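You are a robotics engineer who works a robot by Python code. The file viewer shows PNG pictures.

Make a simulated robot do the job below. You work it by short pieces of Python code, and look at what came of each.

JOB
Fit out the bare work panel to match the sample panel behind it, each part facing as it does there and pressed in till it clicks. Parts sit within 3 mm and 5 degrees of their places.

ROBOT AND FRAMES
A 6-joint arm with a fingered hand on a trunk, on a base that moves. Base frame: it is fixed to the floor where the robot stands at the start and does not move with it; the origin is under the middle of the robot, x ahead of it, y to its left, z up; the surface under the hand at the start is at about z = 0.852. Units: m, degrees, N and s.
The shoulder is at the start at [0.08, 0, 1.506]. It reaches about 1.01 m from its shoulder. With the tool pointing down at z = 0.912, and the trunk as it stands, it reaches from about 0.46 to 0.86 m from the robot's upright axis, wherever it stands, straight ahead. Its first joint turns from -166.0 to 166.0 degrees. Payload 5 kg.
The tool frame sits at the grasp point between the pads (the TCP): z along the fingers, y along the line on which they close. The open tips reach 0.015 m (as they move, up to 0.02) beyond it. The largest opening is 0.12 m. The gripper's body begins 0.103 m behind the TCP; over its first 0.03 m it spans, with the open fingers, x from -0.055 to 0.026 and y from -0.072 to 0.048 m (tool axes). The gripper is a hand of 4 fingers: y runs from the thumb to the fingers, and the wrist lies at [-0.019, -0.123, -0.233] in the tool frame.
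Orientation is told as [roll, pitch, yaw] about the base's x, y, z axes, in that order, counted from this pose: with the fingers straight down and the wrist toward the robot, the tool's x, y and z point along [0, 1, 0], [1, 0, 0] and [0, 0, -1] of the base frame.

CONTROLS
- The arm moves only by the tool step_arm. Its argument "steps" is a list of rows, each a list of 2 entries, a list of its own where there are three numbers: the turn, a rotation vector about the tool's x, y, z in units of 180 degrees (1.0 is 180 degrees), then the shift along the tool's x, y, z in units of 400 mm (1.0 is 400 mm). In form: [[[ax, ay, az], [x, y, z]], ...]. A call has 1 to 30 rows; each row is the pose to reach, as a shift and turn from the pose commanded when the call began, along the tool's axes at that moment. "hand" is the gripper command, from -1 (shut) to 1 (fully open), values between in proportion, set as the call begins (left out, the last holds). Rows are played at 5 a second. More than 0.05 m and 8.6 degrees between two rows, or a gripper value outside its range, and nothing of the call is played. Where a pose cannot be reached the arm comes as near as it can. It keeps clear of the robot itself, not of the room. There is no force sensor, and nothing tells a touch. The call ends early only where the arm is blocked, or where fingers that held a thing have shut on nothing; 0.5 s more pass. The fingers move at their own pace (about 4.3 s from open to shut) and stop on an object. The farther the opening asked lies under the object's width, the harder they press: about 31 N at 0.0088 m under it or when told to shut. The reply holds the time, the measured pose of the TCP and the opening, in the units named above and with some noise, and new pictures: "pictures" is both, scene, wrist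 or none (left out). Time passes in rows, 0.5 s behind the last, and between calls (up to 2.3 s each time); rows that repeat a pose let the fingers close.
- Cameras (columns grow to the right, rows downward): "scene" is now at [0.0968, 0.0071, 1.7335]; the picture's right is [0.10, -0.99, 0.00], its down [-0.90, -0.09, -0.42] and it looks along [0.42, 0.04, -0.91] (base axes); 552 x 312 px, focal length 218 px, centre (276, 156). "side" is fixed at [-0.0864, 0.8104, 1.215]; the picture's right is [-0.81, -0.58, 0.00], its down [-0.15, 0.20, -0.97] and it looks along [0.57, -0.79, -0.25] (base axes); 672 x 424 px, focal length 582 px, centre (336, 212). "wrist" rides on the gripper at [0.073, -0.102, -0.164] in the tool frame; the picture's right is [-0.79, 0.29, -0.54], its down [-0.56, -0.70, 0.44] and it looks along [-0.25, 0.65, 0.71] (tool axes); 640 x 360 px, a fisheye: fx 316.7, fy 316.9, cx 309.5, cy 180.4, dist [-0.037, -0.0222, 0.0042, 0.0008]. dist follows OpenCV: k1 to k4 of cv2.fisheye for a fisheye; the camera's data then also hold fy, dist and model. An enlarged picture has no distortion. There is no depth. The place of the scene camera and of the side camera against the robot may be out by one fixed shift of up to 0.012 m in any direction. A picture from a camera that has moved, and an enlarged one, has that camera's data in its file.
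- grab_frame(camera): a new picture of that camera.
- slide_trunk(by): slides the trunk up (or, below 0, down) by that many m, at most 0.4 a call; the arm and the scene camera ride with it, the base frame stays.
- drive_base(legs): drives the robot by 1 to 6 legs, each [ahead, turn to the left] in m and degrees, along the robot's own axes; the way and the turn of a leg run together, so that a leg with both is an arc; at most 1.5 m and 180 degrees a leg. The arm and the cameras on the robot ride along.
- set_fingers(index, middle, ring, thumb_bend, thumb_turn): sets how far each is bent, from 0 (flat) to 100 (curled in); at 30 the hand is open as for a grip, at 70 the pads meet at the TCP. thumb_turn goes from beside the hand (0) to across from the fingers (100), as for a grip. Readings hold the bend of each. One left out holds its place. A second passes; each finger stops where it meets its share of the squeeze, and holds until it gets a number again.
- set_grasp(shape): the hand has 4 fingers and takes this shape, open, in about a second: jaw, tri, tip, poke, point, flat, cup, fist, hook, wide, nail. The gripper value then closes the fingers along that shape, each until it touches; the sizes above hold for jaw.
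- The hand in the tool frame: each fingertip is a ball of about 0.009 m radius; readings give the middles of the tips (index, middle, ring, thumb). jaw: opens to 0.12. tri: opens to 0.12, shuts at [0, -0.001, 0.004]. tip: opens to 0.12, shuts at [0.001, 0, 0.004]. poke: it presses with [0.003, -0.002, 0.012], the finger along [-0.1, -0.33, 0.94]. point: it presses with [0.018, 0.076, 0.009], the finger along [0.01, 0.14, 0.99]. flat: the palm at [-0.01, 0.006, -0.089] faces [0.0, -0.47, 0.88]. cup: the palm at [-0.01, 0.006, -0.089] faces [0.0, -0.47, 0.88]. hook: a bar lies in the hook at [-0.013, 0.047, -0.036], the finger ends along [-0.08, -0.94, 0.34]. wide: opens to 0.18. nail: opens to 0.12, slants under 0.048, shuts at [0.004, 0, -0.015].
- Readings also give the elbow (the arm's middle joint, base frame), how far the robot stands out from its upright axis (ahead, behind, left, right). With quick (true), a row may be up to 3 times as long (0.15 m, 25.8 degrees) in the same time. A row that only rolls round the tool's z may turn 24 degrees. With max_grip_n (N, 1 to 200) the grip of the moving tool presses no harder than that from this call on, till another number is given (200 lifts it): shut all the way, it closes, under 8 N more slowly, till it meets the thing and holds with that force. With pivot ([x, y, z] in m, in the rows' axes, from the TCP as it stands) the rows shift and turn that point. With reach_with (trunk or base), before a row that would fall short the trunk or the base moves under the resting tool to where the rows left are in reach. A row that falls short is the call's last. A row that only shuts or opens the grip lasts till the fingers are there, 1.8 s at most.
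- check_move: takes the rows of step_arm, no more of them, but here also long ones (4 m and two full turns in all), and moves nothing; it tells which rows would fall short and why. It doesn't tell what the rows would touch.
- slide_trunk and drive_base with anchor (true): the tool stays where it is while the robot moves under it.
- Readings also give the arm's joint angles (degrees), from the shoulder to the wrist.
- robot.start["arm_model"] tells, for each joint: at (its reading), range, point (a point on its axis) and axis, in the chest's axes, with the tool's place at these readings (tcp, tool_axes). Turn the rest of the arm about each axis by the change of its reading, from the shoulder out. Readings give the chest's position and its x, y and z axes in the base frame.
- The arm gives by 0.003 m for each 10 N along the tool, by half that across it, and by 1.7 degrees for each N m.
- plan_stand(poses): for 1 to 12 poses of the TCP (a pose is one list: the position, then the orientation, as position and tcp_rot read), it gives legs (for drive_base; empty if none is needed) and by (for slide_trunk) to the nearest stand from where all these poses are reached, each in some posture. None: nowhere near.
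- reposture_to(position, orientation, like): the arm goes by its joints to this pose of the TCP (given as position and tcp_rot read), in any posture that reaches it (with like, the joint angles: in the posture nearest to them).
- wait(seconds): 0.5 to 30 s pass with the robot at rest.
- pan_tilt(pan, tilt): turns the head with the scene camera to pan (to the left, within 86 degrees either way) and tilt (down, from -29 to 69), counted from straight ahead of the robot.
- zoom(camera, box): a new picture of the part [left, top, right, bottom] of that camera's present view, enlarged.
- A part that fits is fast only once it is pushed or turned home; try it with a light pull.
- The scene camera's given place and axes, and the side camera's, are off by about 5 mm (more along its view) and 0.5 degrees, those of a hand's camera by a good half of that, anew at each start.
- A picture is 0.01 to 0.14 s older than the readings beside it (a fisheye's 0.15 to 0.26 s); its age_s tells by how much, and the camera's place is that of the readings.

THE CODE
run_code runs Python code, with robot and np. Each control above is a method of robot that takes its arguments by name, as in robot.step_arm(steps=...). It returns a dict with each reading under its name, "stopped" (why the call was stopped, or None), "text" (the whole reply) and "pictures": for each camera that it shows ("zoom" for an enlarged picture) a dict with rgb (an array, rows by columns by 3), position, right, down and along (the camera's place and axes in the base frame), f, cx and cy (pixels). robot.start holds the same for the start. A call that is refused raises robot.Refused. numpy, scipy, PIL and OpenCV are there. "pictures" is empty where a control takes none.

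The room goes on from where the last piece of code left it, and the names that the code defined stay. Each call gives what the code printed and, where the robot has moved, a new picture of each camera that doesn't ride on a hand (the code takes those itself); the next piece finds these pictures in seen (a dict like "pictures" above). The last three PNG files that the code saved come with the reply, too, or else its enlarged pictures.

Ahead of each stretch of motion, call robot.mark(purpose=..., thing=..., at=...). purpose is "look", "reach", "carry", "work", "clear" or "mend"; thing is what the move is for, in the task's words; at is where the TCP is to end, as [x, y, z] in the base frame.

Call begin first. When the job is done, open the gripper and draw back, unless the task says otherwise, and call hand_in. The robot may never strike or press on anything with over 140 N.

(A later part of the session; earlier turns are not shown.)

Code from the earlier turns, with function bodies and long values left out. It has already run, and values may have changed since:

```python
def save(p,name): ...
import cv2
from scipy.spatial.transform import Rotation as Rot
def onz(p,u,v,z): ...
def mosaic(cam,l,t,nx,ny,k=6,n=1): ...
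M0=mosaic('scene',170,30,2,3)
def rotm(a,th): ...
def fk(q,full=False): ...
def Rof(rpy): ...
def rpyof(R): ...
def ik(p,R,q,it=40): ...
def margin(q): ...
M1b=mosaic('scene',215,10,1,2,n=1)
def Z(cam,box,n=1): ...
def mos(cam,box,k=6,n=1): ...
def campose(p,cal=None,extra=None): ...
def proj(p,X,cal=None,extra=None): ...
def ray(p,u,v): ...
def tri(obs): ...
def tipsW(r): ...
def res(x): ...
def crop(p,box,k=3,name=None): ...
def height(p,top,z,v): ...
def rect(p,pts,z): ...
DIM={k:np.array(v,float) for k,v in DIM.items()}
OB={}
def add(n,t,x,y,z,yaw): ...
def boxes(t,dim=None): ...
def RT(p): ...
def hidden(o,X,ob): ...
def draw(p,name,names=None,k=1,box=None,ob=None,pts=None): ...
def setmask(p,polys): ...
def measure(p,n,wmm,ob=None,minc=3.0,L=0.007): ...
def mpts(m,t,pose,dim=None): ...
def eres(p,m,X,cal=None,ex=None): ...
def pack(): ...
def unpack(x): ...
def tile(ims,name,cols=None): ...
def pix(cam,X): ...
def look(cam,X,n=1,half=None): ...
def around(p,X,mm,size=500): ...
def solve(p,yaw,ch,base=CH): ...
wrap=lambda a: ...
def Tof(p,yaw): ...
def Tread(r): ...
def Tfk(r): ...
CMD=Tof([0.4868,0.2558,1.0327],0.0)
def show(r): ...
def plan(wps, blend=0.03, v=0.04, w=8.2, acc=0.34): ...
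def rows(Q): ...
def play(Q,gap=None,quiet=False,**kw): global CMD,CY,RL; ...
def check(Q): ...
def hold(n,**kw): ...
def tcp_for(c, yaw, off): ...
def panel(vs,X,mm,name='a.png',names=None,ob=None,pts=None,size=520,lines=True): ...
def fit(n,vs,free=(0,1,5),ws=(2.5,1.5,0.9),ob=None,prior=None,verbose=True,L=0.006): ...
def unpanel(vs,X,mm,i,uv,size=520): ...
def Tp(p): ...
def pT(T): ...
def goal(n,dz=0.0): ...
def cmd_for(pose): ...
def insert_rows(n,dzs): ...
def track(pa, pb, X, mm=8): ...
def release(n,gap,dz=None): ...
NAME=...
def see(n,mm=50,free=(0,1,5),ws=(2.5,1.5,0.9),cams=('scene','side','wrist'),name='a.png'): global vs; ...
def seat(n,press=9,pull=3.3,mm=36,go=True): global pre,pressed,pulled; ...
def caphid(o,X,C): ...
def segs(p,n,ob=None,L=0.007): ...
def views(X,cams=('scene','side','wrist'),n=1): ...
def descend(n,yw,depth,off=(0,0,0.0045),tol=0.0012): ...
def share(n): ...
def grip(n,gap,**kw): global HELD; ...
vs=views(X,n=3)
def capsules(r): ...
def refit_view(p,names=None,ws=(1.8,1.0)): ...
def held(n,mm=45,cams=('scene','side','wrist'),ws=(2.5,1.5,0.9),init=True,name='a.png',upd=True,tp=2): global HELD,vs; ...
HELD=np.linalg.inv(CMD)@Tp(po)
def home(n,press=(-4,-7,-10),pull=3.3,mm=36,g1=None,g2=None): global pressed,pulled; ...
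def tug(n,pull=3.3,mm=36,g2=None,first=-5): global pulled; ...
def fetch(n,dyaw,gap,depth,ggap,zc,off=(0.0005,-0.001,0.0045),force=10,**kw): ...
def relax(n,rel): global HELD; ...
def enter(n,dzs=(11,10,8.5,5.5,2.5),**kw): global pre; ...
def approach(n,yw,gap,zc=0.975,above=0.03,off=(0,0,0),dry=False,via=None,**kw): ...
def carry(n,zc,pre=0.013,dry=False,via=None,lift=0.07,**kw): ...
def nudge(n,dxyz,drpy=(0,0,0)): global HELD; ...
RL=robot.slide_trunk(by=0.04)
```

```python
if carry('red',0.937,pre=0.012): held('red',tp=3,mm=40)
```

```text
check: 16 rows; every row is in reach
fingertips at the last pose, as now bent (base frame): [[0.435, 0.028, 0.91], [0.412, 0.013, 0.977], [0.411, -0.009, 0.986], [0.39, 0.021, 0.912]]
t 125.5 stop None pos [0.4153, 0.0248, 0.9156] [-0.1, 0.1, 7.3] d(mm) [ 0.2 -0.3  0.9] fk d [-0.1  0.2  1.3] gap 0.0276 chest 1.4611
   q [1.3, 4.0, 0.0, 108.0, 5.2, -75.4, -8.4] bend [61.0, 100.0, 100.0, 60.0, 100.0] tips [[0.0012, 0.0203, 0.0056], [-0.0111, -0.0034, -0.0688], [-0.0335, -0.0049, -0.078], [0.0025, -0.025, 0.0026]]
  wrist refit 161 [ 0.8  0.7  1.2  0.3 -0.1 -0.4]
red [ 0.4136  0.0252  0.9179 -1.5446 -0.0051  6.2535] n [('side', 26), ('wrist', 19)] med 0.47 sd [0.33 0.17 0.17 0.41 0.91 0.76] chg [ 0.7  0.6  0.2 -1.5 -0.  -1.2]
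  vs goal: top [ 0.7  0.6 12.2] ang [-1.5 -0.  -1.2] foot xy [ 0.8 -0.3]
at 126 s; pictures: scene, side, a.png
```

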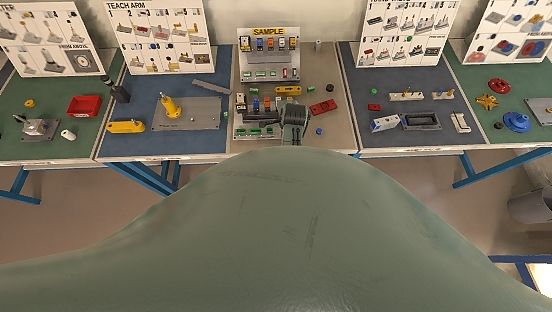

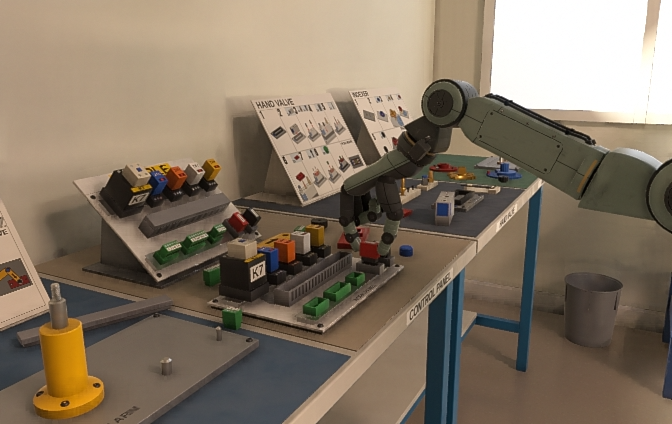

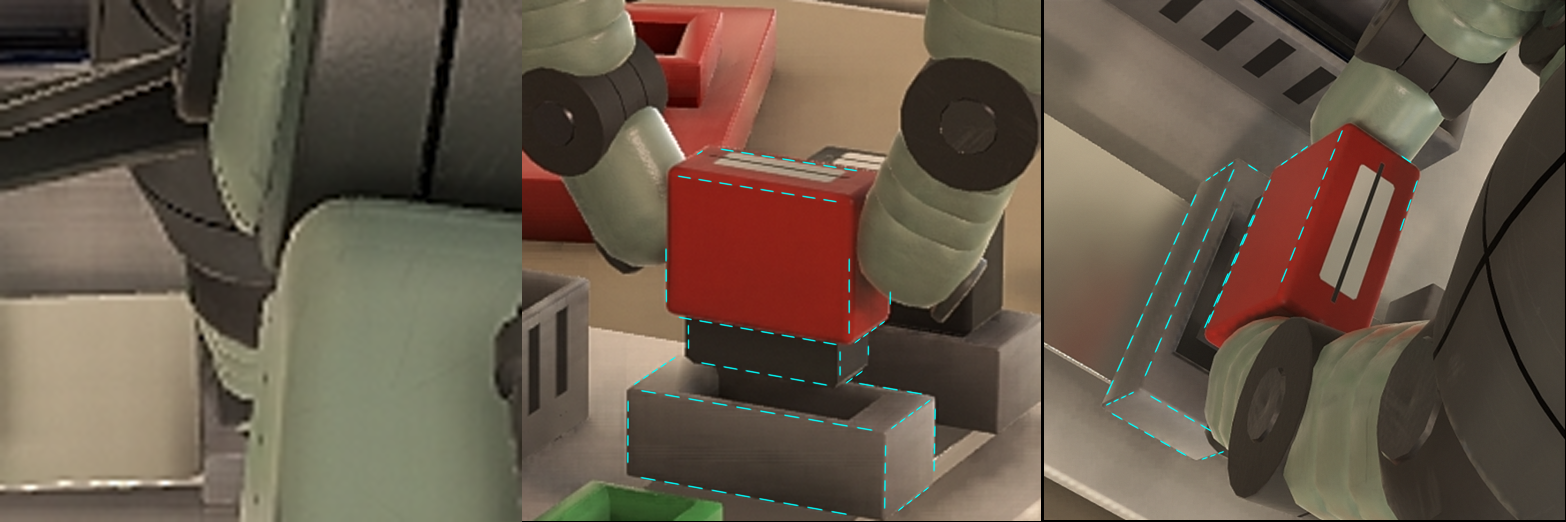

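```python
def soften(n,k=0.5):
    # keep the measured foot, take only part of the measured lean
    global HELD
    dd=DIM[OB[n]['t']]; h=(dd[2]+dd[5])/1000; po=OB[n]['p'].copy(); f=(Tp(po)@[0,0,-h*0.7,1])[:3]
    g_=goal(n); po[3:5]*=k; po[5]=g_[5]+wrap(po[5]-g_[5])*(0.7 if abs(wrap(po[5]-g_[5]))<2 else 0.9)
    po[:3]=f-RT(po)[0]@[0,0,-h*0.7]; HELD=np.linalg.inv(CMD)@Tp(po)
soften('red')
d=enter('red',dzs=(10,8,5,2.5))
if d[2]<0.0072 and max(abs(d[3:5]))<3.2 and abs(wrap(d[5]))<3: home('red',press=(1,-1.5,-4,-6.5,-8.5,-10.5),pull=2.0,g1=17,g2=9,mm=30)
```

```text
t 126.6 stop None pos [0.4136, 0.0242, 0.9085] [0.8, -0.1, 8.4] d(mm) [-0.8 -0.7  3.4] fk d [-0.9 -1.3  4.5] gap 0.0287 chest 1.4619
   q [2.3, 3.8, 0.0, 106.8, 7.3, -74.2, -10.1] bend [61.0, 100.0, 100.0, 59.0, 100.0] tips [[0.0012, 0.0203, 0.0056], [-0.0111, -0.0034, -0.0688], [-0.0335, -0.0049, -0.078], [0.0025, -0.025, 0.0026]]
  wrist refit 131 [ 1.2  0.2  1.4 -0.5 -0.3 -0.6]
red [ 0.4119  0.0255  0.9123 -0.8436 -1.4282  7.1535] n [('side', 27), ('wrist', 17)] med 0.65 sd [0.25 0.16 0.18 0.6  0.85 0.67] chg [-0.9  0.8  0.1 -0.8 -1.4 -0.3]
  vs goal: top [-0.9  0.8  6.6] ang [-0.8 -1.4 -0.3] foot xy [-0.1  0.5]
t 128.0 stop None pos [0.4147, 0.0228, 0.901] [0.7, -0.4, 8.3] d(mm) [ 0.3 -2.1  8.9] fk d [ 1.5 -1.1  9.3] gap 0.0287 chest 1.4611
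   q [2.3, 3.5, 0.0, 105.7, 7.4, -72.6, -10.3] bend [62.0, 100.0, 100.0, 59.0, 100.0] tips [[0.0016, 0.0198, 0.0047], [-0.0111, -0.0034, -0.0688], [-0.0335, -0.0049, -0.078], [-0.0004, -0.0243, 0.0033]]
  wrist refit 123 [ 1.3  0.7  1.9  0.2 -0.5  0.2]
red [ 0.4125  0.0249  0.9059 -0.9315 -0.4235 10.0629] n [('side', 27), ('wrist', 24)] med 0.56 sd [0.21 0.19 0.17 0.71 0.78 0.52] chg [-0.3  0.3  0.2 -0.9 -0.4  2.6]
  vs goal: top [-0.3  0.3  0.2] ang [-0.9 -0.4  2.6] foot xy [ 0.  -0.2]
t 129.1 stop None pos [0.4138, 0.025, 0.903] [0.9, -0.1, 8.5] d(mm) [-0.6  0.1 -1.6] fk d [-0.2 -1.3 -1. ] gap 0.0257 chest 1.4604
   q [2.3, 3.5, 0.0, 106.5, 7.3, -73.6, -10.2] bend [60.0, 100.0, 100.0, 60.0, 100.0] tips [[0.0012, 0.0208, 0.0053], [-0.0111, -0.0034, -0.0688], [-0.0335, -0.0049, -0.078], [0.0007, -0.0259, 0.0033]]
  wrist refit 124 [ 1.4  0.3  0.6 -1.1 -0.1  0.7]
red [ 0.4126  0.0245  0.9065  0.8    -0.0229 10.4576] n [('side', 27), ('wrist', 21)] med 0.79 sd [0.26 0.25 0.18 0.99 0.65 0.73] chg [ 0.  -0.4  0.6  1.7  0.4  0.4]
  vs goal: top [-0.3 -0.2  0.8] ang [ 0.8 -0.   3. ] foot xy [-0.3  0.3]
   top back press [-0.1   5.    0.95] pull [0.   0.   0.98]
   top left press [0.3  2.5  0.83] pull [-0.1  -0.1   0.96]
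   low left press [5.   1.3  0.74] pull [0.   0.   0.97]
   top mid press [0.1  5.   0.84] pull [0.2 0.  1. ]
at 129 s; pictures: scene, side, a.png, b.png
```

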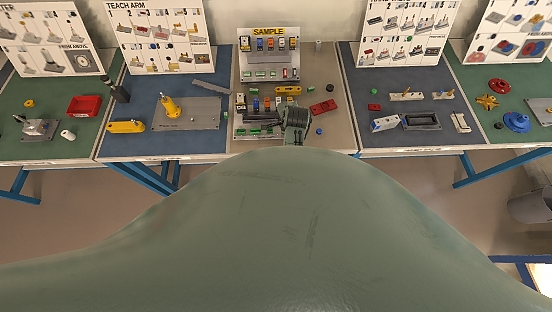

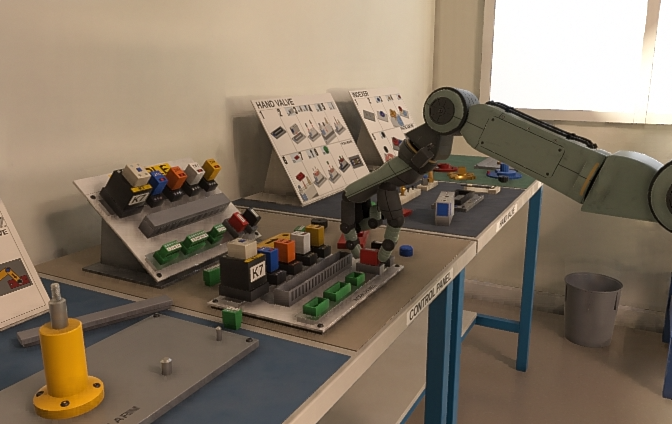

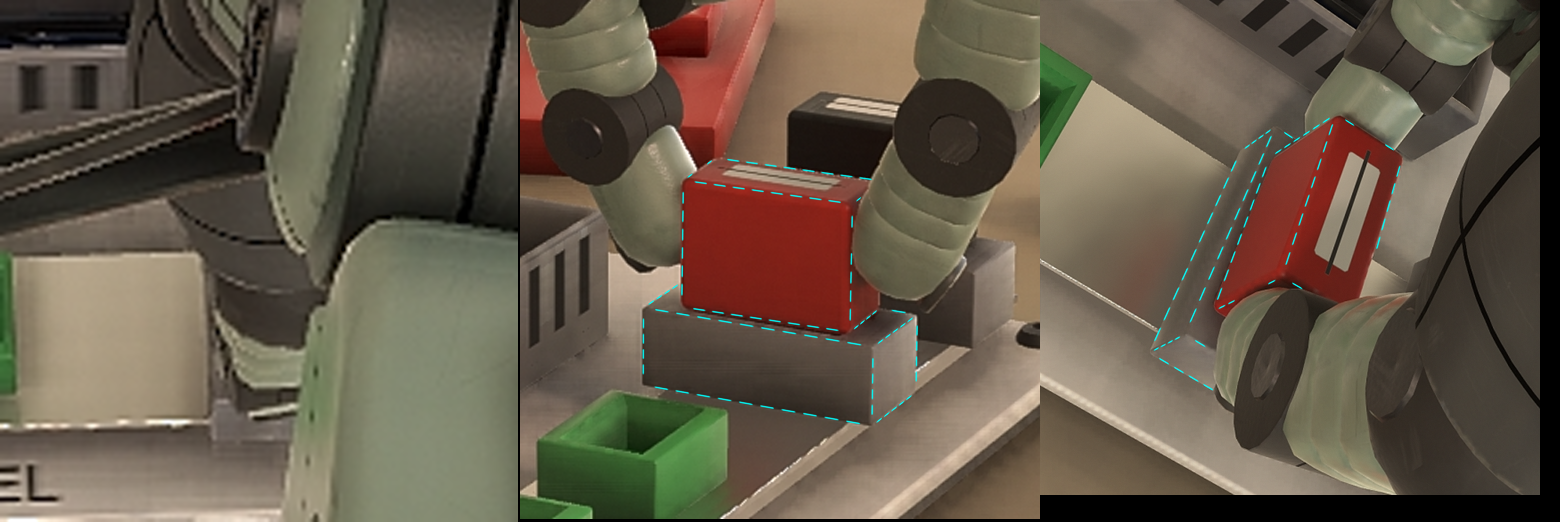

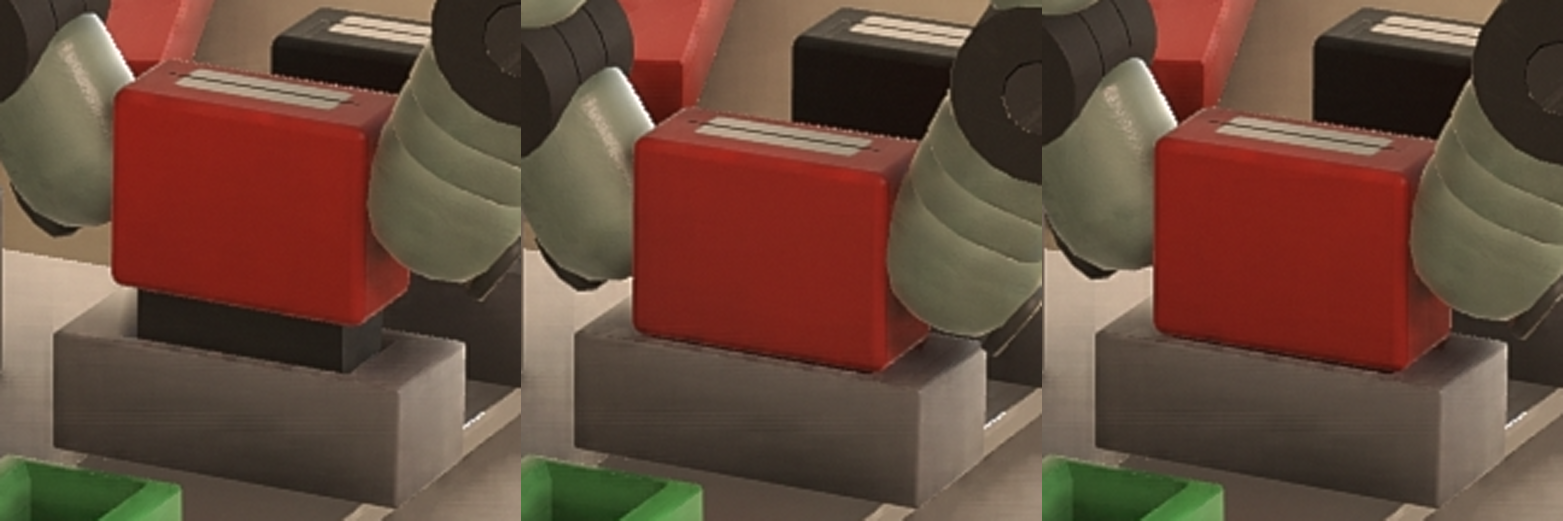

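```python
def topview(p,c,z,mm=25,k=10,yaw=7.5):
    g_=(np.arange(2*mm*k)+0.5)/k-mm; vv,uu=np.meshgrid(-g_,-g_)
    R=Rot.from_euler('z',yaw,degrees=True).as_matrix()
    X=np.stack([uu,vv,0*uu],-1)/1000@R.T+[c[0],c[1],z]; P=proj(p,X)-0.5
    return cv2.remap(p['rgb'],P[...,0].astype(np.float32),P[...,1].astype(np.float32),cv2.INTER_CUBIC)
im=topview(vs[2],goal('red'),0.906)
m=(im[...,1]>105)&(im[...,2]>80); m[:140]=0; m[360:]=0; m[:,:200]=0; m[:,300:]=0
ys,xs=np.nonzero(m); C=np.cov(xs,ys); print('yaw dev',np.degrees(0.5*np.arctan2(2*C[0,1],C[1,1]-C[0,0])),xs.mean(),ys.mean())
im[:,250]=[0,255,255]; im[250]=[0,255,255]; tile([im],'a.png')
```

```text
yaw dev 0.9885996291623821 255.20167631556208 242.034476799447
at 129 s; pictures: a.png
```

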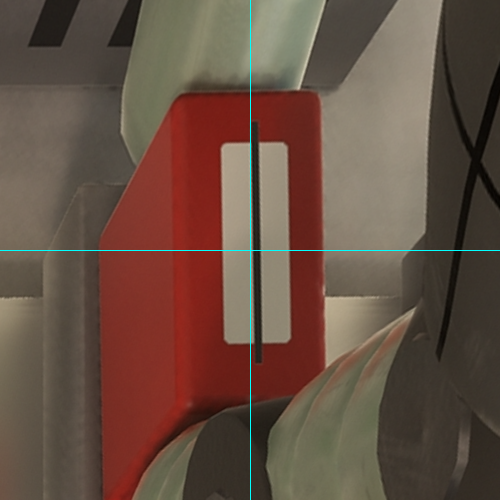

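```python
P8=OB['p8']['p']; S8=OB['s8']['p']; CV=OB['cover']['p']
tests=[('p8 pick',[P8[0],P8[1],0.874],-90.2),('p8 up',[P8[0],P8[1],0.975],-90.2),('p8 via',[0.44,0.147,0.96],75),('p8 pre',[S8[0],S8[1],0.925],97.5),('p8 in',[S8[0],S8[1],0.885],97.5),('cov',[CV[0],CV[1],0.866],-15.3),('p4',[0.472,0.286,0.874],101.5),('p4up',[0.472,0.286,0.94],101.5),('s4',[0.405,0.081,0.885],7.5),('ref',[0.46+0,0,0.912],0)]
for ch in (1.45,1.46):
  for bx in (-0.085,-0.075,-0.065,-0.055):
    print(ch,bx,[(n,ok,int(q[1]),int(q[3]),int(q[5])) for n,p,y in tests[:-1] for q,ok in [solve(p,y,ch,np.array([bx,0,0]))]])
print(solve([0.46,0,0.912],0,1.506,np.zeros(3)))
```

```text
1.45 -0.085 [('p8 pick', False, 53, 21, -92), ('p8 up', np.True_, 49, 45, -110), ('p8 via', np.True_, 11, 108, -103), ('p8 pre', np.True_, 10, 103, -111), ('p8 in', np.True_, 9, 98, -106), ('cov', np.True_, 47, 32, -59), ('p4', np.True_, 24, 73, -92), ('p4up', np.True_, 25, 82, -100), ('s4', np.True_, -10, 120, -72)]
1.45 -0.075 [('p8 pick', np.True_, 55, 15, -90), ('p8 up', np.True_, 47, 49, -111), ('p8 via', np.True_, 10, 110, -103), ('p8 pre', np.True_, 9, 105, -111), ('p8 in', np.True_, 7, 99, -106), ('cov', np.True_, 44, 37, -62), ('p4', np.True_, 23, 75, -93), ('p4up', np.True_, 24, 84, -101), ('s4', np.True_, -12, 121, -71)]
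1.45 -0.065 [('p8 pick', np.True_, 49, 28, -96), ('p8 up', np.False_, 45, 53, -113), ('p8 via', np.True_, 8, 111, -104), ('p8 pre', np.True_, 7, 106, -112), ('p8 in', np.True_, 6, 101, -107), ('cov', np.True_, 42, 41, -64), ('p4', np.True_, 21, 78, -93), ('p4up', np.True_, 23, 87, -101), ('s4', np.True_, -13, 122, -71)]
1.45 -0.055 [('p8 pick', np.True_, 45, 35, -99), ('p8 up', np.False_, 43, 57, -115), ('p8 via', np.True_, 7, 113, -104), ('p8 pre', np.True_, 6, 108, -112), ('p8 in', np.True_, 4, 103, -107), ('cov', np.True_, 40, 45, -66), ('p4', np.True_, 20, 80, -94), ('p4up', np.True_, 21, 89, -102), ('s4', np.True_, -15, 123, -71)]
1.46 -0.085 [('p8 pick', False, 53, 19, -91), ('p8 up', np.True_, 49, 43, -108), ('p8 via', np.True_, 10, 107, -102), ('p8 pre', np.True_, 10, 102, -110), ('p8 in', np.True_, 8, 96, -105), ('cov', np.True_, 48, 27, -57), ('p4', np.True_, 24, 71, -91), ('p4up', np.True_, 25, 81, -99), ('s4', np.True_, -11, 118, -70)]
1.46 -0.075 [('p8 pick', False, 50, 26, -94), ('p8 up', np.True_, 47, 48, -110), ('p8 via', np.True_, 9, 108, -102), ('p8 pre', np.True_, 8, 103, -110), ('p8 in', np.True_, 7, 98, -105), ('cov', np.True_, 45, 33, -60), ('p4', np.True_, 23, 74, -91), ('p4up', np.True_, 24, 83, -100), ('s4', np.True_, -12, 119, -70)]
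1.46 -0.065 [('p8 pick', np.True_, 51, 23, -93), ('p8 up', np.True_, 45, 52, -112), ('p8 via', np.True_, 8, 110, -102), ('p8 pre', np.True_, 7, 105, -110), ('p8 in', np.True_, 6, 100, -105), ('cov', np.True_, 42, 38, -62), ('p4', np.True_, 21, 76, -92), ('p4up', np.True_, 22, 85, -100), ('s4', np.True_, -14, 121, -69)]
1.46 -0.055 [('p8 pick', np.True_, 46, 31, -97), ('p8 up', np.False_, 43, 55, -114), ('p8 via', np.True_, 6, 112, -103), ('p8 pre', np.True_, 5, 107, -111), ('p8 in', np.True_, 4, 101, -105), ('cov', np.True_, 40, 42, -64), ('p4', np.True_, 20, 78, -92), ('p4up', np.True_, 21, 87, -101), ('s4', np.True_, -15, 122, -69)]
(array([  4.3024, -16.9797,   0.    , 120.1151,   2.8231, -66.2459,  -4.5747]), np.True_)
at 129 s; pictures: none, as the robot has not moved
```

```python
OB['red']['p']=goal('red')
release('red',0.048)
p=CMD[:3,3].copy()
play(plan([([p[0],p[1],0.945],7.5),([p[0]+0.01,p[1]+0.035,0.975],-12)],blend=0.02),gap=0.054)
robot.mark(purpose='reach',thing=NAME['p8'],at=(OB['p8']['p'][:3]-[0,0,0.002]).tolist())
def Tch(r):
    C=np.eye(4); a=np.array(r['chest axes']); C[:3,:3]=Rot.from_euler('z',np.arctan2(a[0,1],a[0,0])).as_matrix(); C[:2,3]=np.array(r['chest position'])[:2]-a[2,:2]*1.3; return C
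C0=Tch(RL); RL=robot.drive_base(legs=[[0.118,0]]); CMD=Tch(RL)@np.linalg.inv(C0)@CMD; CY=rpyof(CMD[:3,:3]); show(RL); print(RL['chest position'],RL['chest axes'])
Q=approach('p8',-90.2,0.053,zc=0.975,dry=True)
```

```text
t 132.4 stop None pos [0.4235, 0.0594, 0.9749] [0.2, 0.0, -12.0] d(mm) [-0.9 -0.5 -0.1] fk d [-0.2 -1.1  0. ] gap 0.0531 chest 1.461
   q [-9.2, 8.1, 0.0, 113.4, -12.4, -86.5, 18.0] bend [51.0, 93.0, 95.0, 53.0, 100.0] tips [[-0.0002, 0.0364, 0.005], [-0.012, -0.0052, -0.0557], [-0.0332, -0.008, -0.0649], [-0.0002, -0.0368, 0.003]]
t 133.8 stop None pos [0.5403, 0.0592, 0.9777] [0.3, 0.0, -11.7] d(mm) [-2.6 -1.3  2.7] fk d [-1.9 -1.3  1.2] gap 0.0533 chest 1.4611
   q [-9.1, 8.1, 0.0, 113.4, -12.2, -86.5, 17.9] bend [51.0, 93.0, 95.0, 53.0, 100.0] tips [[-0.0002, 0.0364, 0.005], [-0.012, -0.0052, -0.0557], [-0.0332, -0.008, -0.0649], [-0.0002, -0.0368, 0.003]]
[-0.0644, -0.0, 1.4611] [[1.0, 0.0002, 0.0019], [-0.0002, 1.0, 0.0], [-0.0019, 0.0, 1.0]]
check: 13 rows; every row is in reach
fingertips at the last pose, as now bent (base frame): [[0.618, 0.143, 0.904], [0.606, 0.184, 0.965], [0.585, 0.187, 0.974], [0.618, 0.216, 0.906]]
at 134 s; pictures: scene, side
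```

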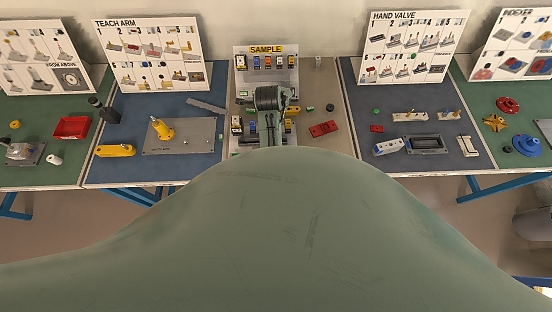

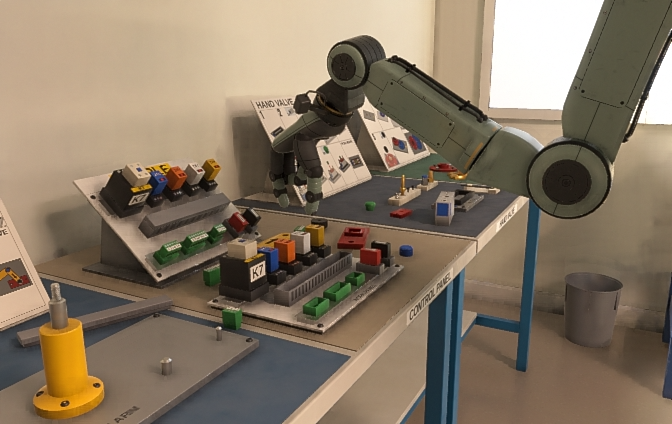

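```python
r=approach('p8',-90.2,0.054,zc=0.975,off=(0,-0.0005,0)); print(RL['chest position'],RL['chest axes']); see('p8',mm=60)
```

```text
check: 13 rows; every row is in reach
fingertips at the last pose, as now bent (base frame): [[0.618, 0.143, 0.904], [0.606, 0.184, 0.965], [0.585, 0.187, 0.974], [0.618, 0.216, 0.906]]
t 136.9 stop None pos [0.6174, 0.1793, 0.9081] [-0.1, 0.2, -89.6] d(mm) [-1.8  0.1  0.2] fk d [-1.1 -0.2  1.1] gap 0.0533 chest 1.4615
   q [-27.3, 45.5, 0.0, 40.7, -33.0, -102.7, 114.4] bend [51.0, 93.0, 95.0, 53.0, 100.0] tips [[-0.0002, 0.0364, 0.005], [-0.012, -0.0052, -0.0557], [-0.0332, -0.008, -0.0649], [-0.0002, -0.0368, 0.003]]
[-0.0624, 0.0006, 1.4615] [[1.0, 0.0003, -0.0001], [-0.0003, 1.0, -0.0002], [0.0001, 0.0002, 1.0]]
p8 [  0.6192   0.1794   0.8779   0.       0.     179.6149] n [('scene', 36), ('side', 32), ('wrist', 23)] med 0.46 sd [0.09 0.12 0.39] chg [ 0.  -0.3  0.   0.   0.  -0.2]
  tips in part frame (mm) [[1.6, 36.5, 25.0], [13.8, -4.7, 85.9], [2.6, -36.7, 27.3]]
at 137 s; pictures: scene, side, a.png
```

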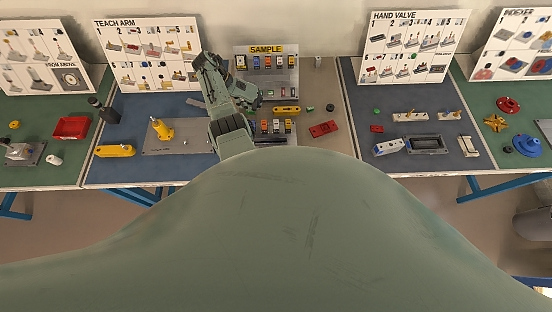

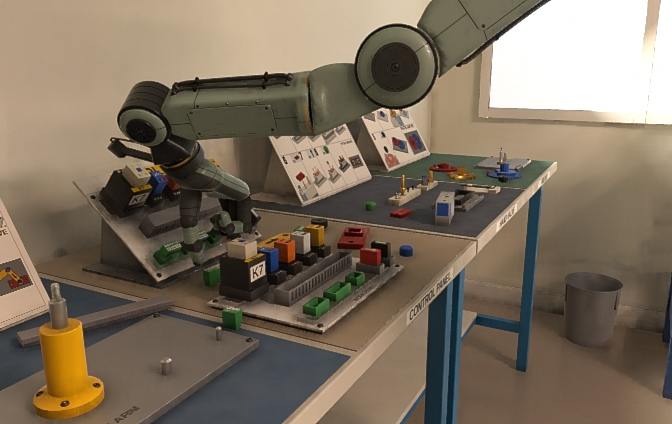

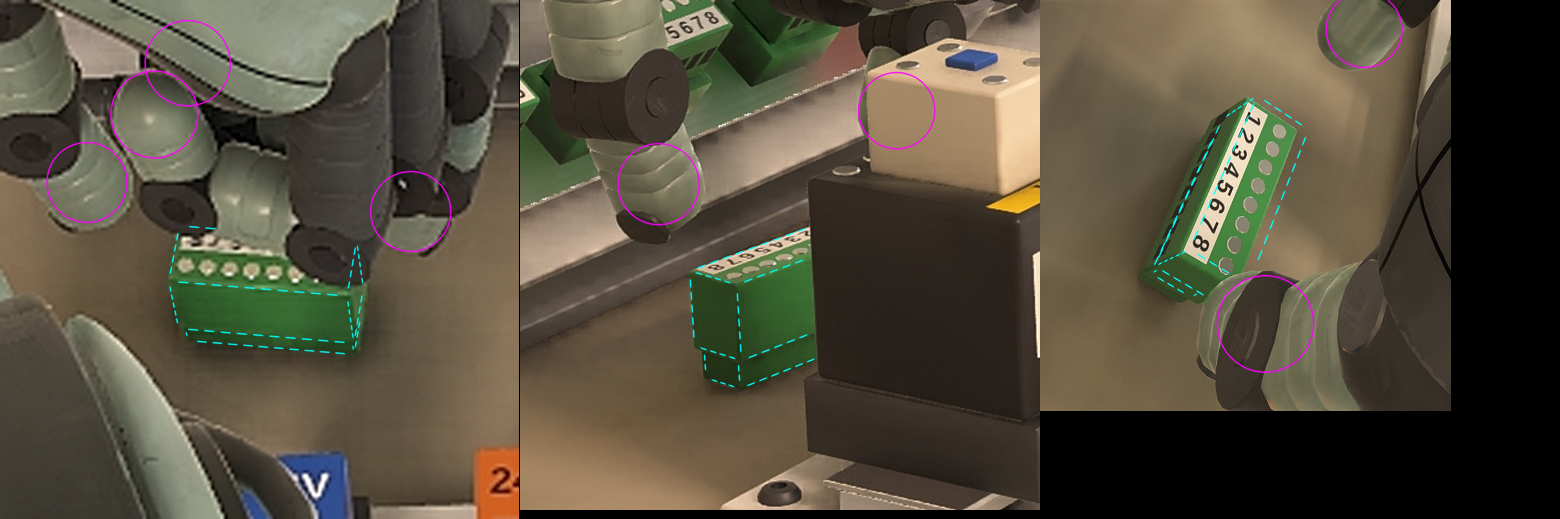

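```python
cs=[tri([(M0,a),(M1b,b)]) for a,b in [((390,348),(147,184)),((396,328),(150,160)),((393,277),(148,108))]]
camp=(Tof([0.6207,0.1795,0.876],-90.2)@[0.073,-0.102,-0.164,1])[:3]; print(cs,camp,[np.linalg.norm(c-camp) for c in cs])
if min(np.linalg.norm(c-camp) for c in cs)>0.045:
    if descend('p8',-90.5,0.0068,off=(-0.0012,-0.0005,0.0045)): grip('p8',0.028,max_grip_n=10)
```

```text
[array([0.7241, 0.2393, 1.0125]), array([0.7297, 0.2348, 1.0268]), array([0.7588, 0.2386, 1.0443])] [0.6941 0.2812 1.04  ] [np.float64(0.05847320833707648), np.float64(0.060028319271094775), np.float64(0.07765453468976294)]
t 138.1 stop None pos [0.6197, 0.1791, 0.877] [-0.1, 0.3, -90.2] d(mm) [-0.7  0.2  1.4] fk d [-1.4 -0.4  0.2] gap 0.0533 chest 1.4615
   q [-27.2, 49.3, 0.0, 27.4, -32.1, -94.9, 119.8] bend [51.0, 93.0, 95.0, 53.0, 100.0] tips [[-0.0002, 0.0364, 0.005], [-0.012, -0.0052, -0.0557], [-0.0332, -0.008, -0.0649], [-0.0002, -0.0368, 0.003]]
p8 [  0.6194   0.1796   0.8779   0.       0.     179.3664] n [('scene', 5), ('side', 29), ('wrist', 33)] med 0.62 sd [0.15 0.17 0.5 ] chg [ 0.1  0.2  0.   0.   0.  -0.2]
  tips in part frame (mm) [[-0.4, 36.8, -6.1], [11.6, -4.4, 54.8], [0.1, -36.3, -3.7]]
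  inlier share 0.79 34
t 139.4 stop None pos [0.6198, 0.1791, 0.8773] [-0.1, 0.3, -90.2] d(mm) [-0.6  0.2  1.7] fk d [-1.1 -0.4  0.7] gap 0.0387 chest 1.4615
   q [-27.2, 49.2, 0.0, 27.7, -32.1, -95.0, 119.8] bend [57.0, 98.0, 99.0, 57.0, 100.0] tips [[0.0004, 0.0273, 0.0047], [-0.0112, -0.0035, -0.0633], [-0.0334, -0.0074, -0.0723], [-0.0008, -0.0288, 0.0023]]
p8 [  0.6195   0.1789   0.8779   0.       0.     180.1982] n [('scene', 4), ('side', 23), ('wrist', 33)] med 0.48 sd [0.14 0.19 0.5 ] chg [ 0.2 -0.6  0.   0.   0.   0.8]
  tips in part frame (mm) [[-0.5, 27.1, -5.5], [10.8, -3.4, 62.7], [0.3, -29.0, -2.8]]
at 139 s; pictures: scene, side, a.png
```

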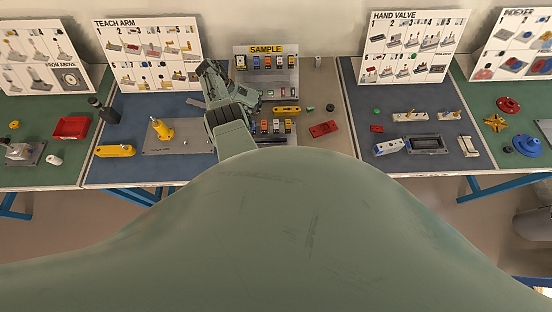

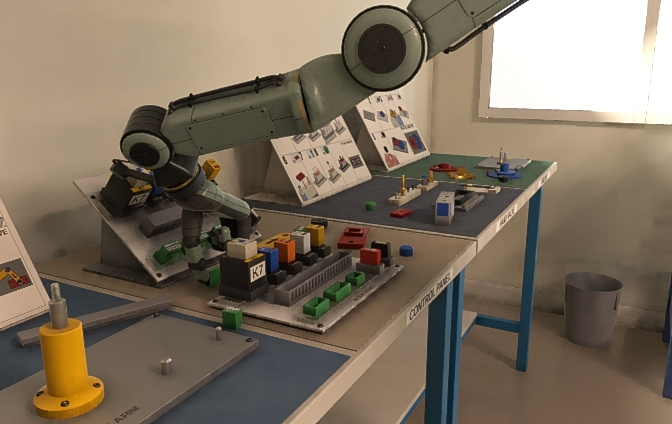

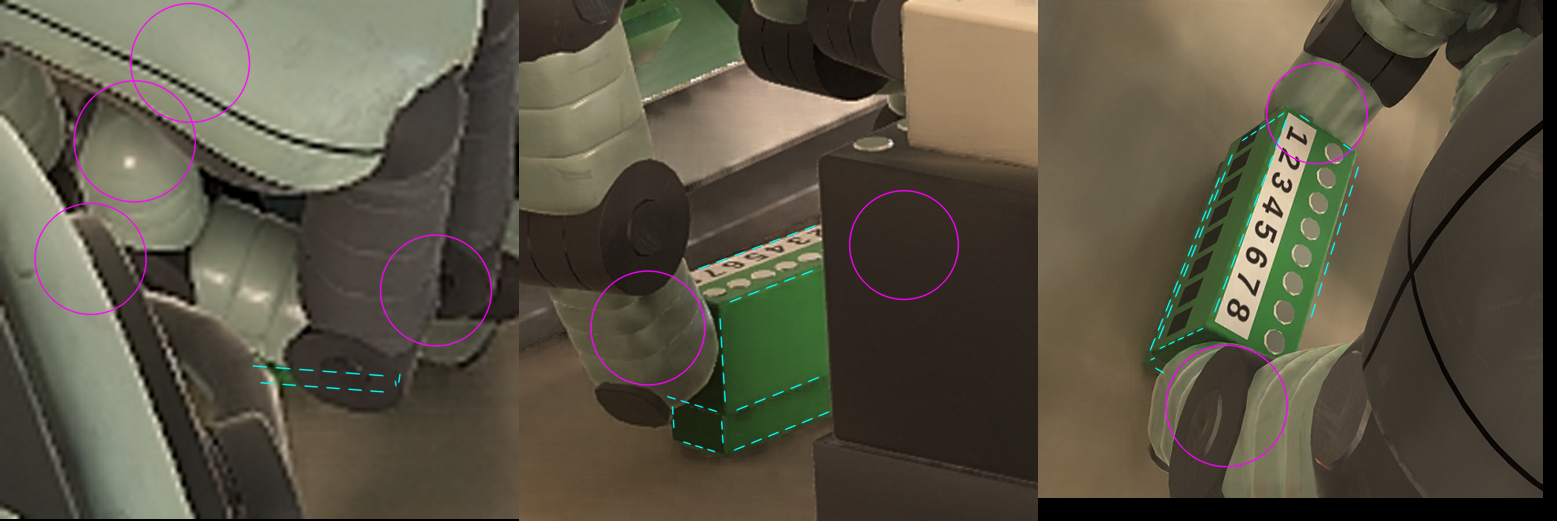

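```python
def carry2(n,wp,pre=0.012,zend=0.935):
    e,ey=cmd_for(goal(n,pre)); p=CMD[:3,3].copy(); print(e,ey)
    W=[([p[0],p[1],wp[0]],CY)]+[(v[:3],CY+v[3]*(ey-CY)) for v in wp[1:]]+[([e[0],e[1],zend],ey),(e+[0,0,0.001],ey)]
    Q=np.r_[plan(W,blend=0.025),[np.r_[e,ey]]]
    if 'every row is in reach' not in check(Q)['text']: return None
    robot.mark(purpose='carry',thing=NAME[n],at=(e-[0,0,pre]).tolist())
    return play(Q)
if carry2('p8',[0.968,(0.52,0.135,0.972,0.45)]): held('p8',tp=3)
```

```text
[0.3967 0.1407 0.9089] [ 0.      0.     96.8018]
check: 28 rows; would fall short: row 25 (row 25: joint 5 at its end (1 is at the shoulder); short by 0.007 m and 206.0 degrees; another posture of the arm reaches the last pose; with reach_with the robot looks for a place from which the rows are in reach)
fingertips at the last pose, as now bent (base frame): [[0.392, 0.167, 0.905], [0.407, 0.137, 0.974], [0.429, 0.135, 0.982], [0.399, 0.111, 0.907]]
at 139 s; pictures: scene, side
```

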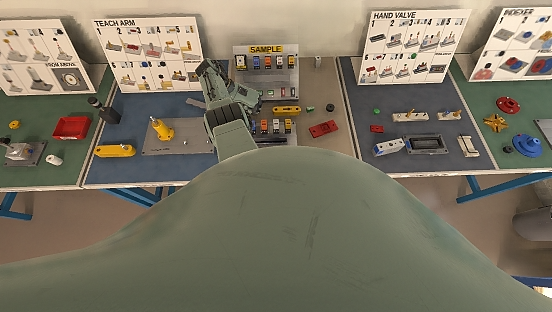

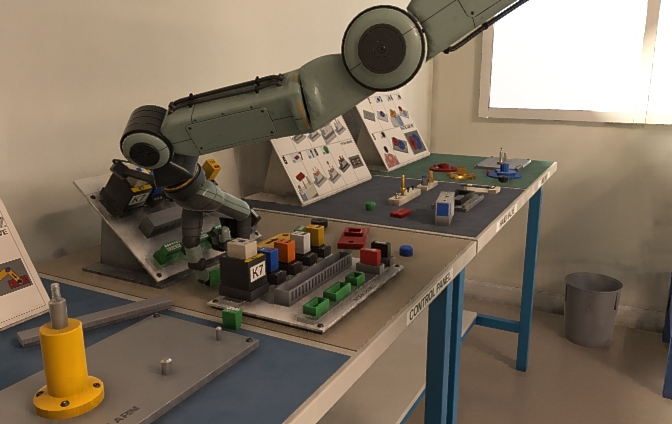

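```python
def rows(Q):
    out=[]; prev=np.zeros(3)
    for q in Q:
        d=np.linalg.inv(CMD)@Tof(q[:3],q[3:]); v=Rot.from_matrix(d[:3,:3]).as_rotvec(); a=np.linalg.norm(v)
        if a>1e-6:
            v2=v*(1-2*np.pi/a)
            if np.linalg.norm(v2-prev)<np.linalg.norm(v-prev): v=v2
        prev=v; out.append([(v/np.pi).tolist(),(d[:3,3]/0.4).tolist()])
    return out
if carry2('p8',[0.968,(0.52,0.135,0.972,0.45)]): held('p8',tp=3)
```

```text
[0.3967 0.1407 0.9089] [ 0.      0.     96.8018]
check: 28 rows; every row is in reach
fingertips at the last pose, as now bent (base frame): [[0.392, 0.167, 0.905], [0.407, 0.137, 0.974], [0.429, 0.135, 0.982], [0.399, 0.111, 0.907]]
t 145.5 stop None pos [0.3944, 0.1398, 0.9088] [-0.3, 0.0, 97.2] d(mm) [-2.3 -0.9 -0.1] fk d [-0.8 -0.8  1.6] gap 0.0386 chest 1.4615
   q [-2.7, 5.9, 0.0, 104.6, 39.4, -108.6, -80.8] bend [57.0, 100.0, 100.0, 57.0, 100.0] tips [[0.0004, 0.0273, 0.0047], [-0.0108, -0.0026, -0.0702], [-0.0336, -0.0052, -0.0777], [-0.0008, -0.0288, 0.0023]]
p8 [ 0.3949  0.1423  0.9115  2.6625  2.5371 10.8425] n [('scene', 6), ('side', 36)] med 0.35 sd [0.57 0.83 0.38 0.4  0.38 0.37] chg [-2.7  1.6  0.3  2.7  2.5  3.3]
  vs goal: top [-2.7  1.6 12.3] ang [2.7 2.5 3.3] foot xy [-4.   2.5]
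at 146 s; pictures: scene, side, a.png
```

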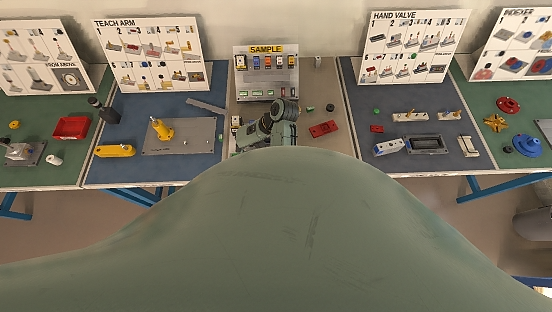

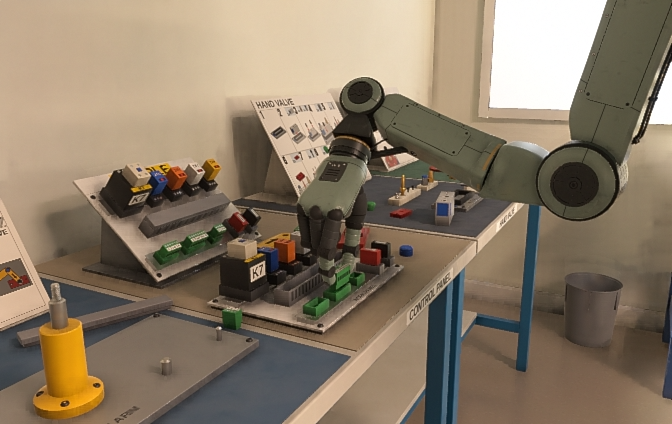

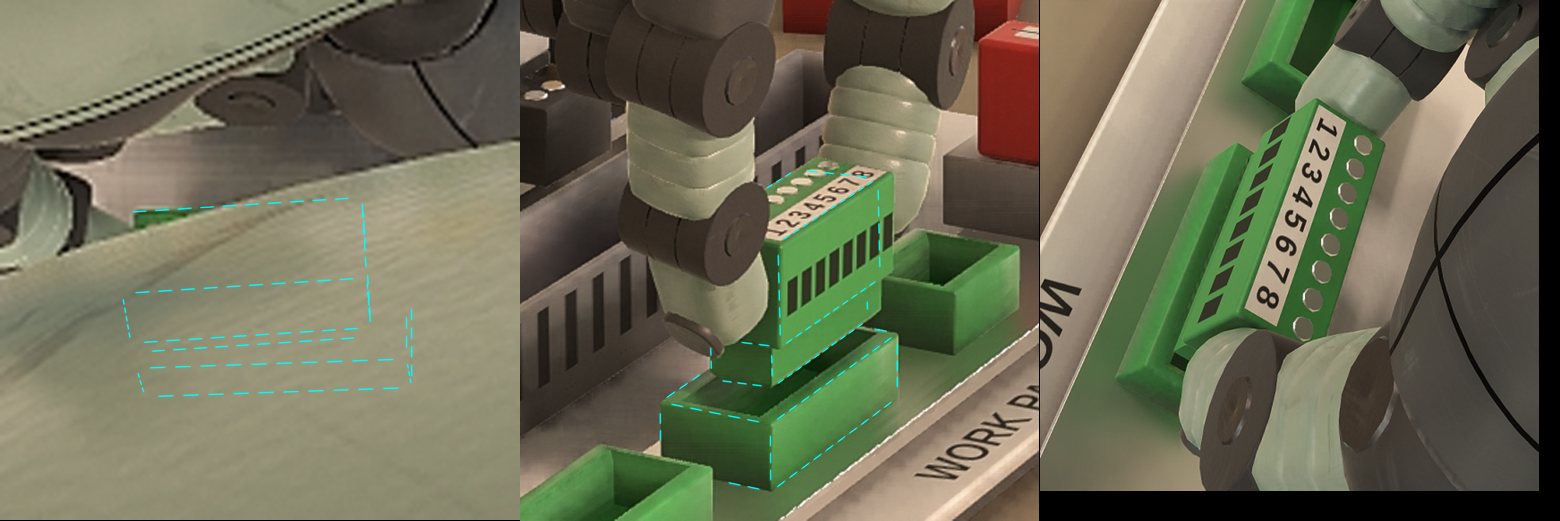

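```python
def views(X,cams=('scene','side','wrist'),n=1):
    out=[look(c,X,n) for c in cams]; C=capsules(RL)
    for p in out:
        p['caps']=C[:-4] if p['cam']=='wrist' else C
        if p['cam']=='scene':
            H,W=p['rgb'].shape[:2]; yy,xx=np.mgrid[:H,:W]; u=(xx-p['cx'])/p['f']*218.2+276; v=(yy-p['cy'])/p['f']*218.2+156
            p['mask']=v>144.5+0.003*(u-290)**2
    return out
OB['p8']['p']=goal('p8',0.012)+[-0.003,0,0,0,0,0]
held('p8',init=False,tp=4,ws=(4,3,2,1.3,0.9),mm=38)
```

```text
wrist refit 79 [ 0.   0.2  1.1 -1.2 -0.8 -0.5]
p8 [ 0.3955  0.1396  0.9112 -0.7968  2.0609  6.7557] n [('side', 35), ('wrist', 33)] med 0.49 sd [0.1  0.19 0.12 0.5  0.35 0.33] chg [ 0.9 -1.2 -0.  -0.8  2.1 -0.7]
  vs goal: top [-2.1 -1.2 12. ] ang [-0.8  2.1 -0.7] foot xy [-2.9 -1.6]
at 146 s; pictures: a.png
```

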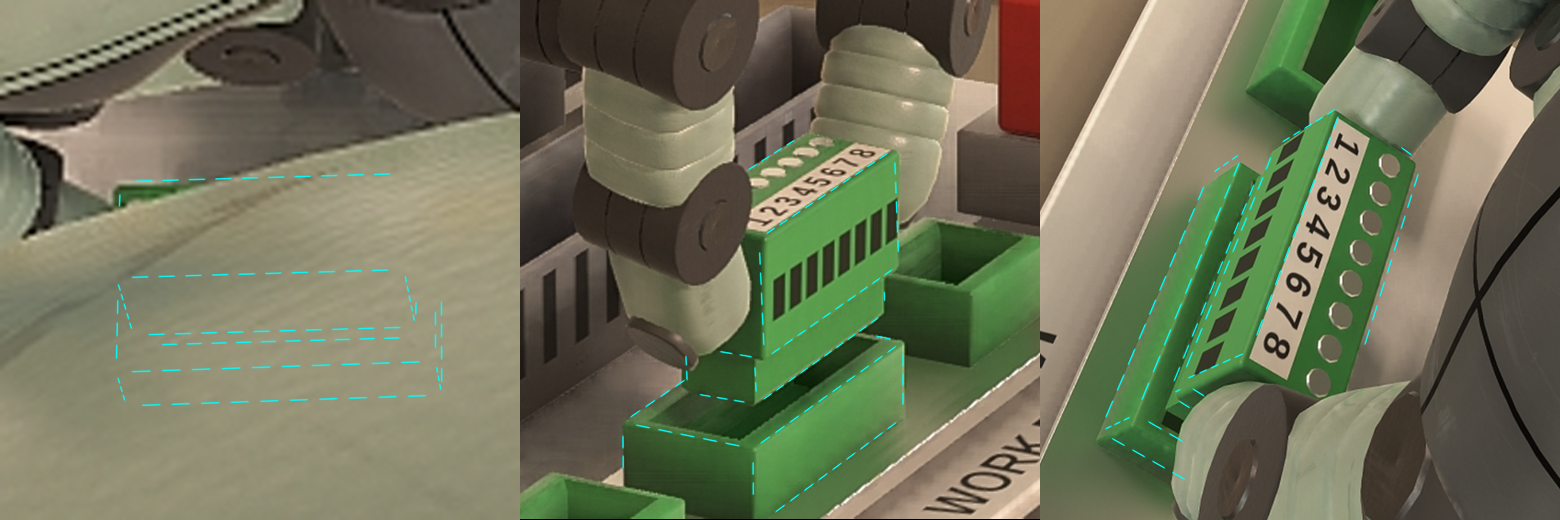

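```python
DIM['p8'][:2]=[15.0,41.8]; DIM['p6'][:2]=[15.0,31.8]; DIM['p4'][:2]=[15.0,21.8]
soften('p8',0.6)
d=enter('p8',dzs=(11,10,8.5,5.5,2.5))
```

```text
t 146.8 stop None pos [0.3974, 0.1415, 0.9033] [-1.2, -0.6, 97.4] d(mm) [-1.6 -0.5  3.9] fk d [-1.2 -1.5  3.2] gap 0.0387 chest 1.4609
   q [-2.6, 5.7, 0.0, 103.4, 39.6, -107.0, -82.5] bend [57.0, 100.0, 100.0, 57.0, 100.0] tips [[0.0004, 0.0273, 0.0047], [-0.0108, -0.0026, -0.0702], [-0.0336, -0.0052, -0.0777], [-0.0008, -0.0288, 0.0023]]
  wrist refit 124 [-0.4  0.2  0.3 -0.4 -1.8 -1.1]
p8 [0.3978 0.1407 0.9051 0.9315 4.2335 8.1821] n [('side', 26), ('wrist', 26)] med 0.44 sd [0.12 0.26 0.15 0.5  0.53 0.39] chg [ 0.2 -0.  -0.1  0.9  4.2  0.7]
  vs goal: top [ 0.2 -0.   5.9] ang [0.9 4.2 0.7] foot xy [-1.8  0.1]
at 147 s; pictures: scene, side, a.png
```

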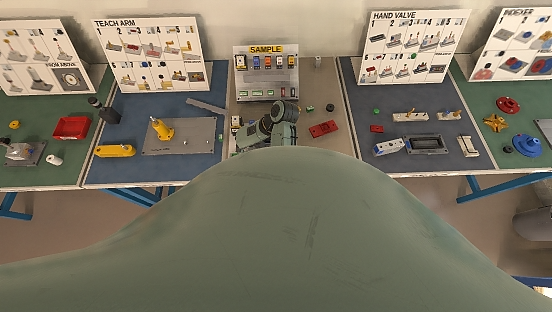

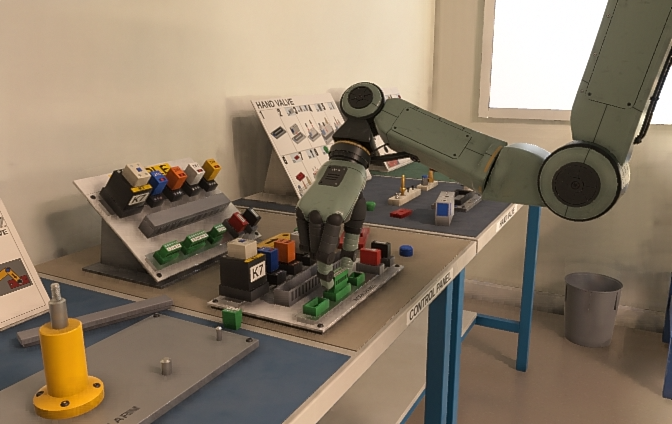

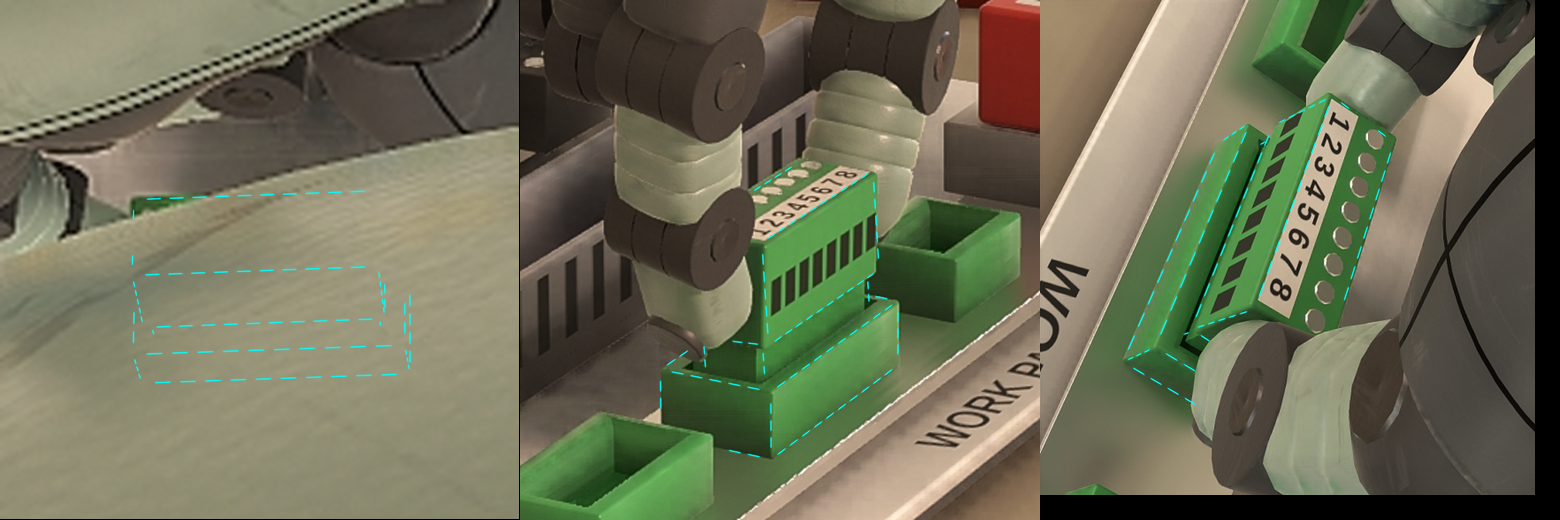

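```python
def relean(n,rpy,dxyz=(0,0,0)):
    global HELD
    po=goal(n)+np.r_[np.array(dxyz)/1000,rpy]; T=Tof(*cmd_for(po)); HELD=np.linalg.inv(T)@Tp(goal(n))
relean('p8',[0,-2.5,-0.3],[-0.3,0,0])
robot.mark(purpose='work',thing=NAME['p8'],at=cmd_for(goal('p8'))[0].tolist())
play(insert_rows('p8',[2.3,0.5,-1.5,-3.5]),max_grip_n=18)
OB['p8']['p']=goal('p8',0.002); held('p8',upd=False,init=False,mm=38,ws=(3.5,2.5,1.5,0.9)); pre=vs
```

```text
t 147.8 stop None pos [0.3978, 0.1412, 0.9005] [-3.8, -0.6, 97.5] d(mm) [-1.  -0.8  7. ] fk d [-1.8 -0.8  7.1] gap 0.0378 chest 1.4612
   q [-2.5, 4.1, 0.0, 105.0, 39.3, -104.9, -84.3] bend [58.0, 100.0, 100.0, 57.0, 100.0] tips [[0.0001, 0.0274, 0.0038], [-0.0112, -0.0031, -0.0687], [-0.0344, -0.0052, -0.0774], [-0.0008, -0.0288, 0.0023]]
  wrist refit 127 [ 2.6 -0.9 -1.5 -0.8 -0.9  0.1]
p8 [0.3968 0.14   0.9032 1.1913 0.5541 8.0805] n [('side', 24), ('wrist', 28)] med 0.37 sd [0.13 0.19 0.16 0.5  0.44 0.29] chg [-0.8 -0.8  2.   1.2  0.6  0.6]
  vs goal: top [-0.8 -0.8  4. ] ang [1.2 0.6 0.6] foot xy [-1.2 -0.3]
at 148 s; pictures: scene, side, a.png
```

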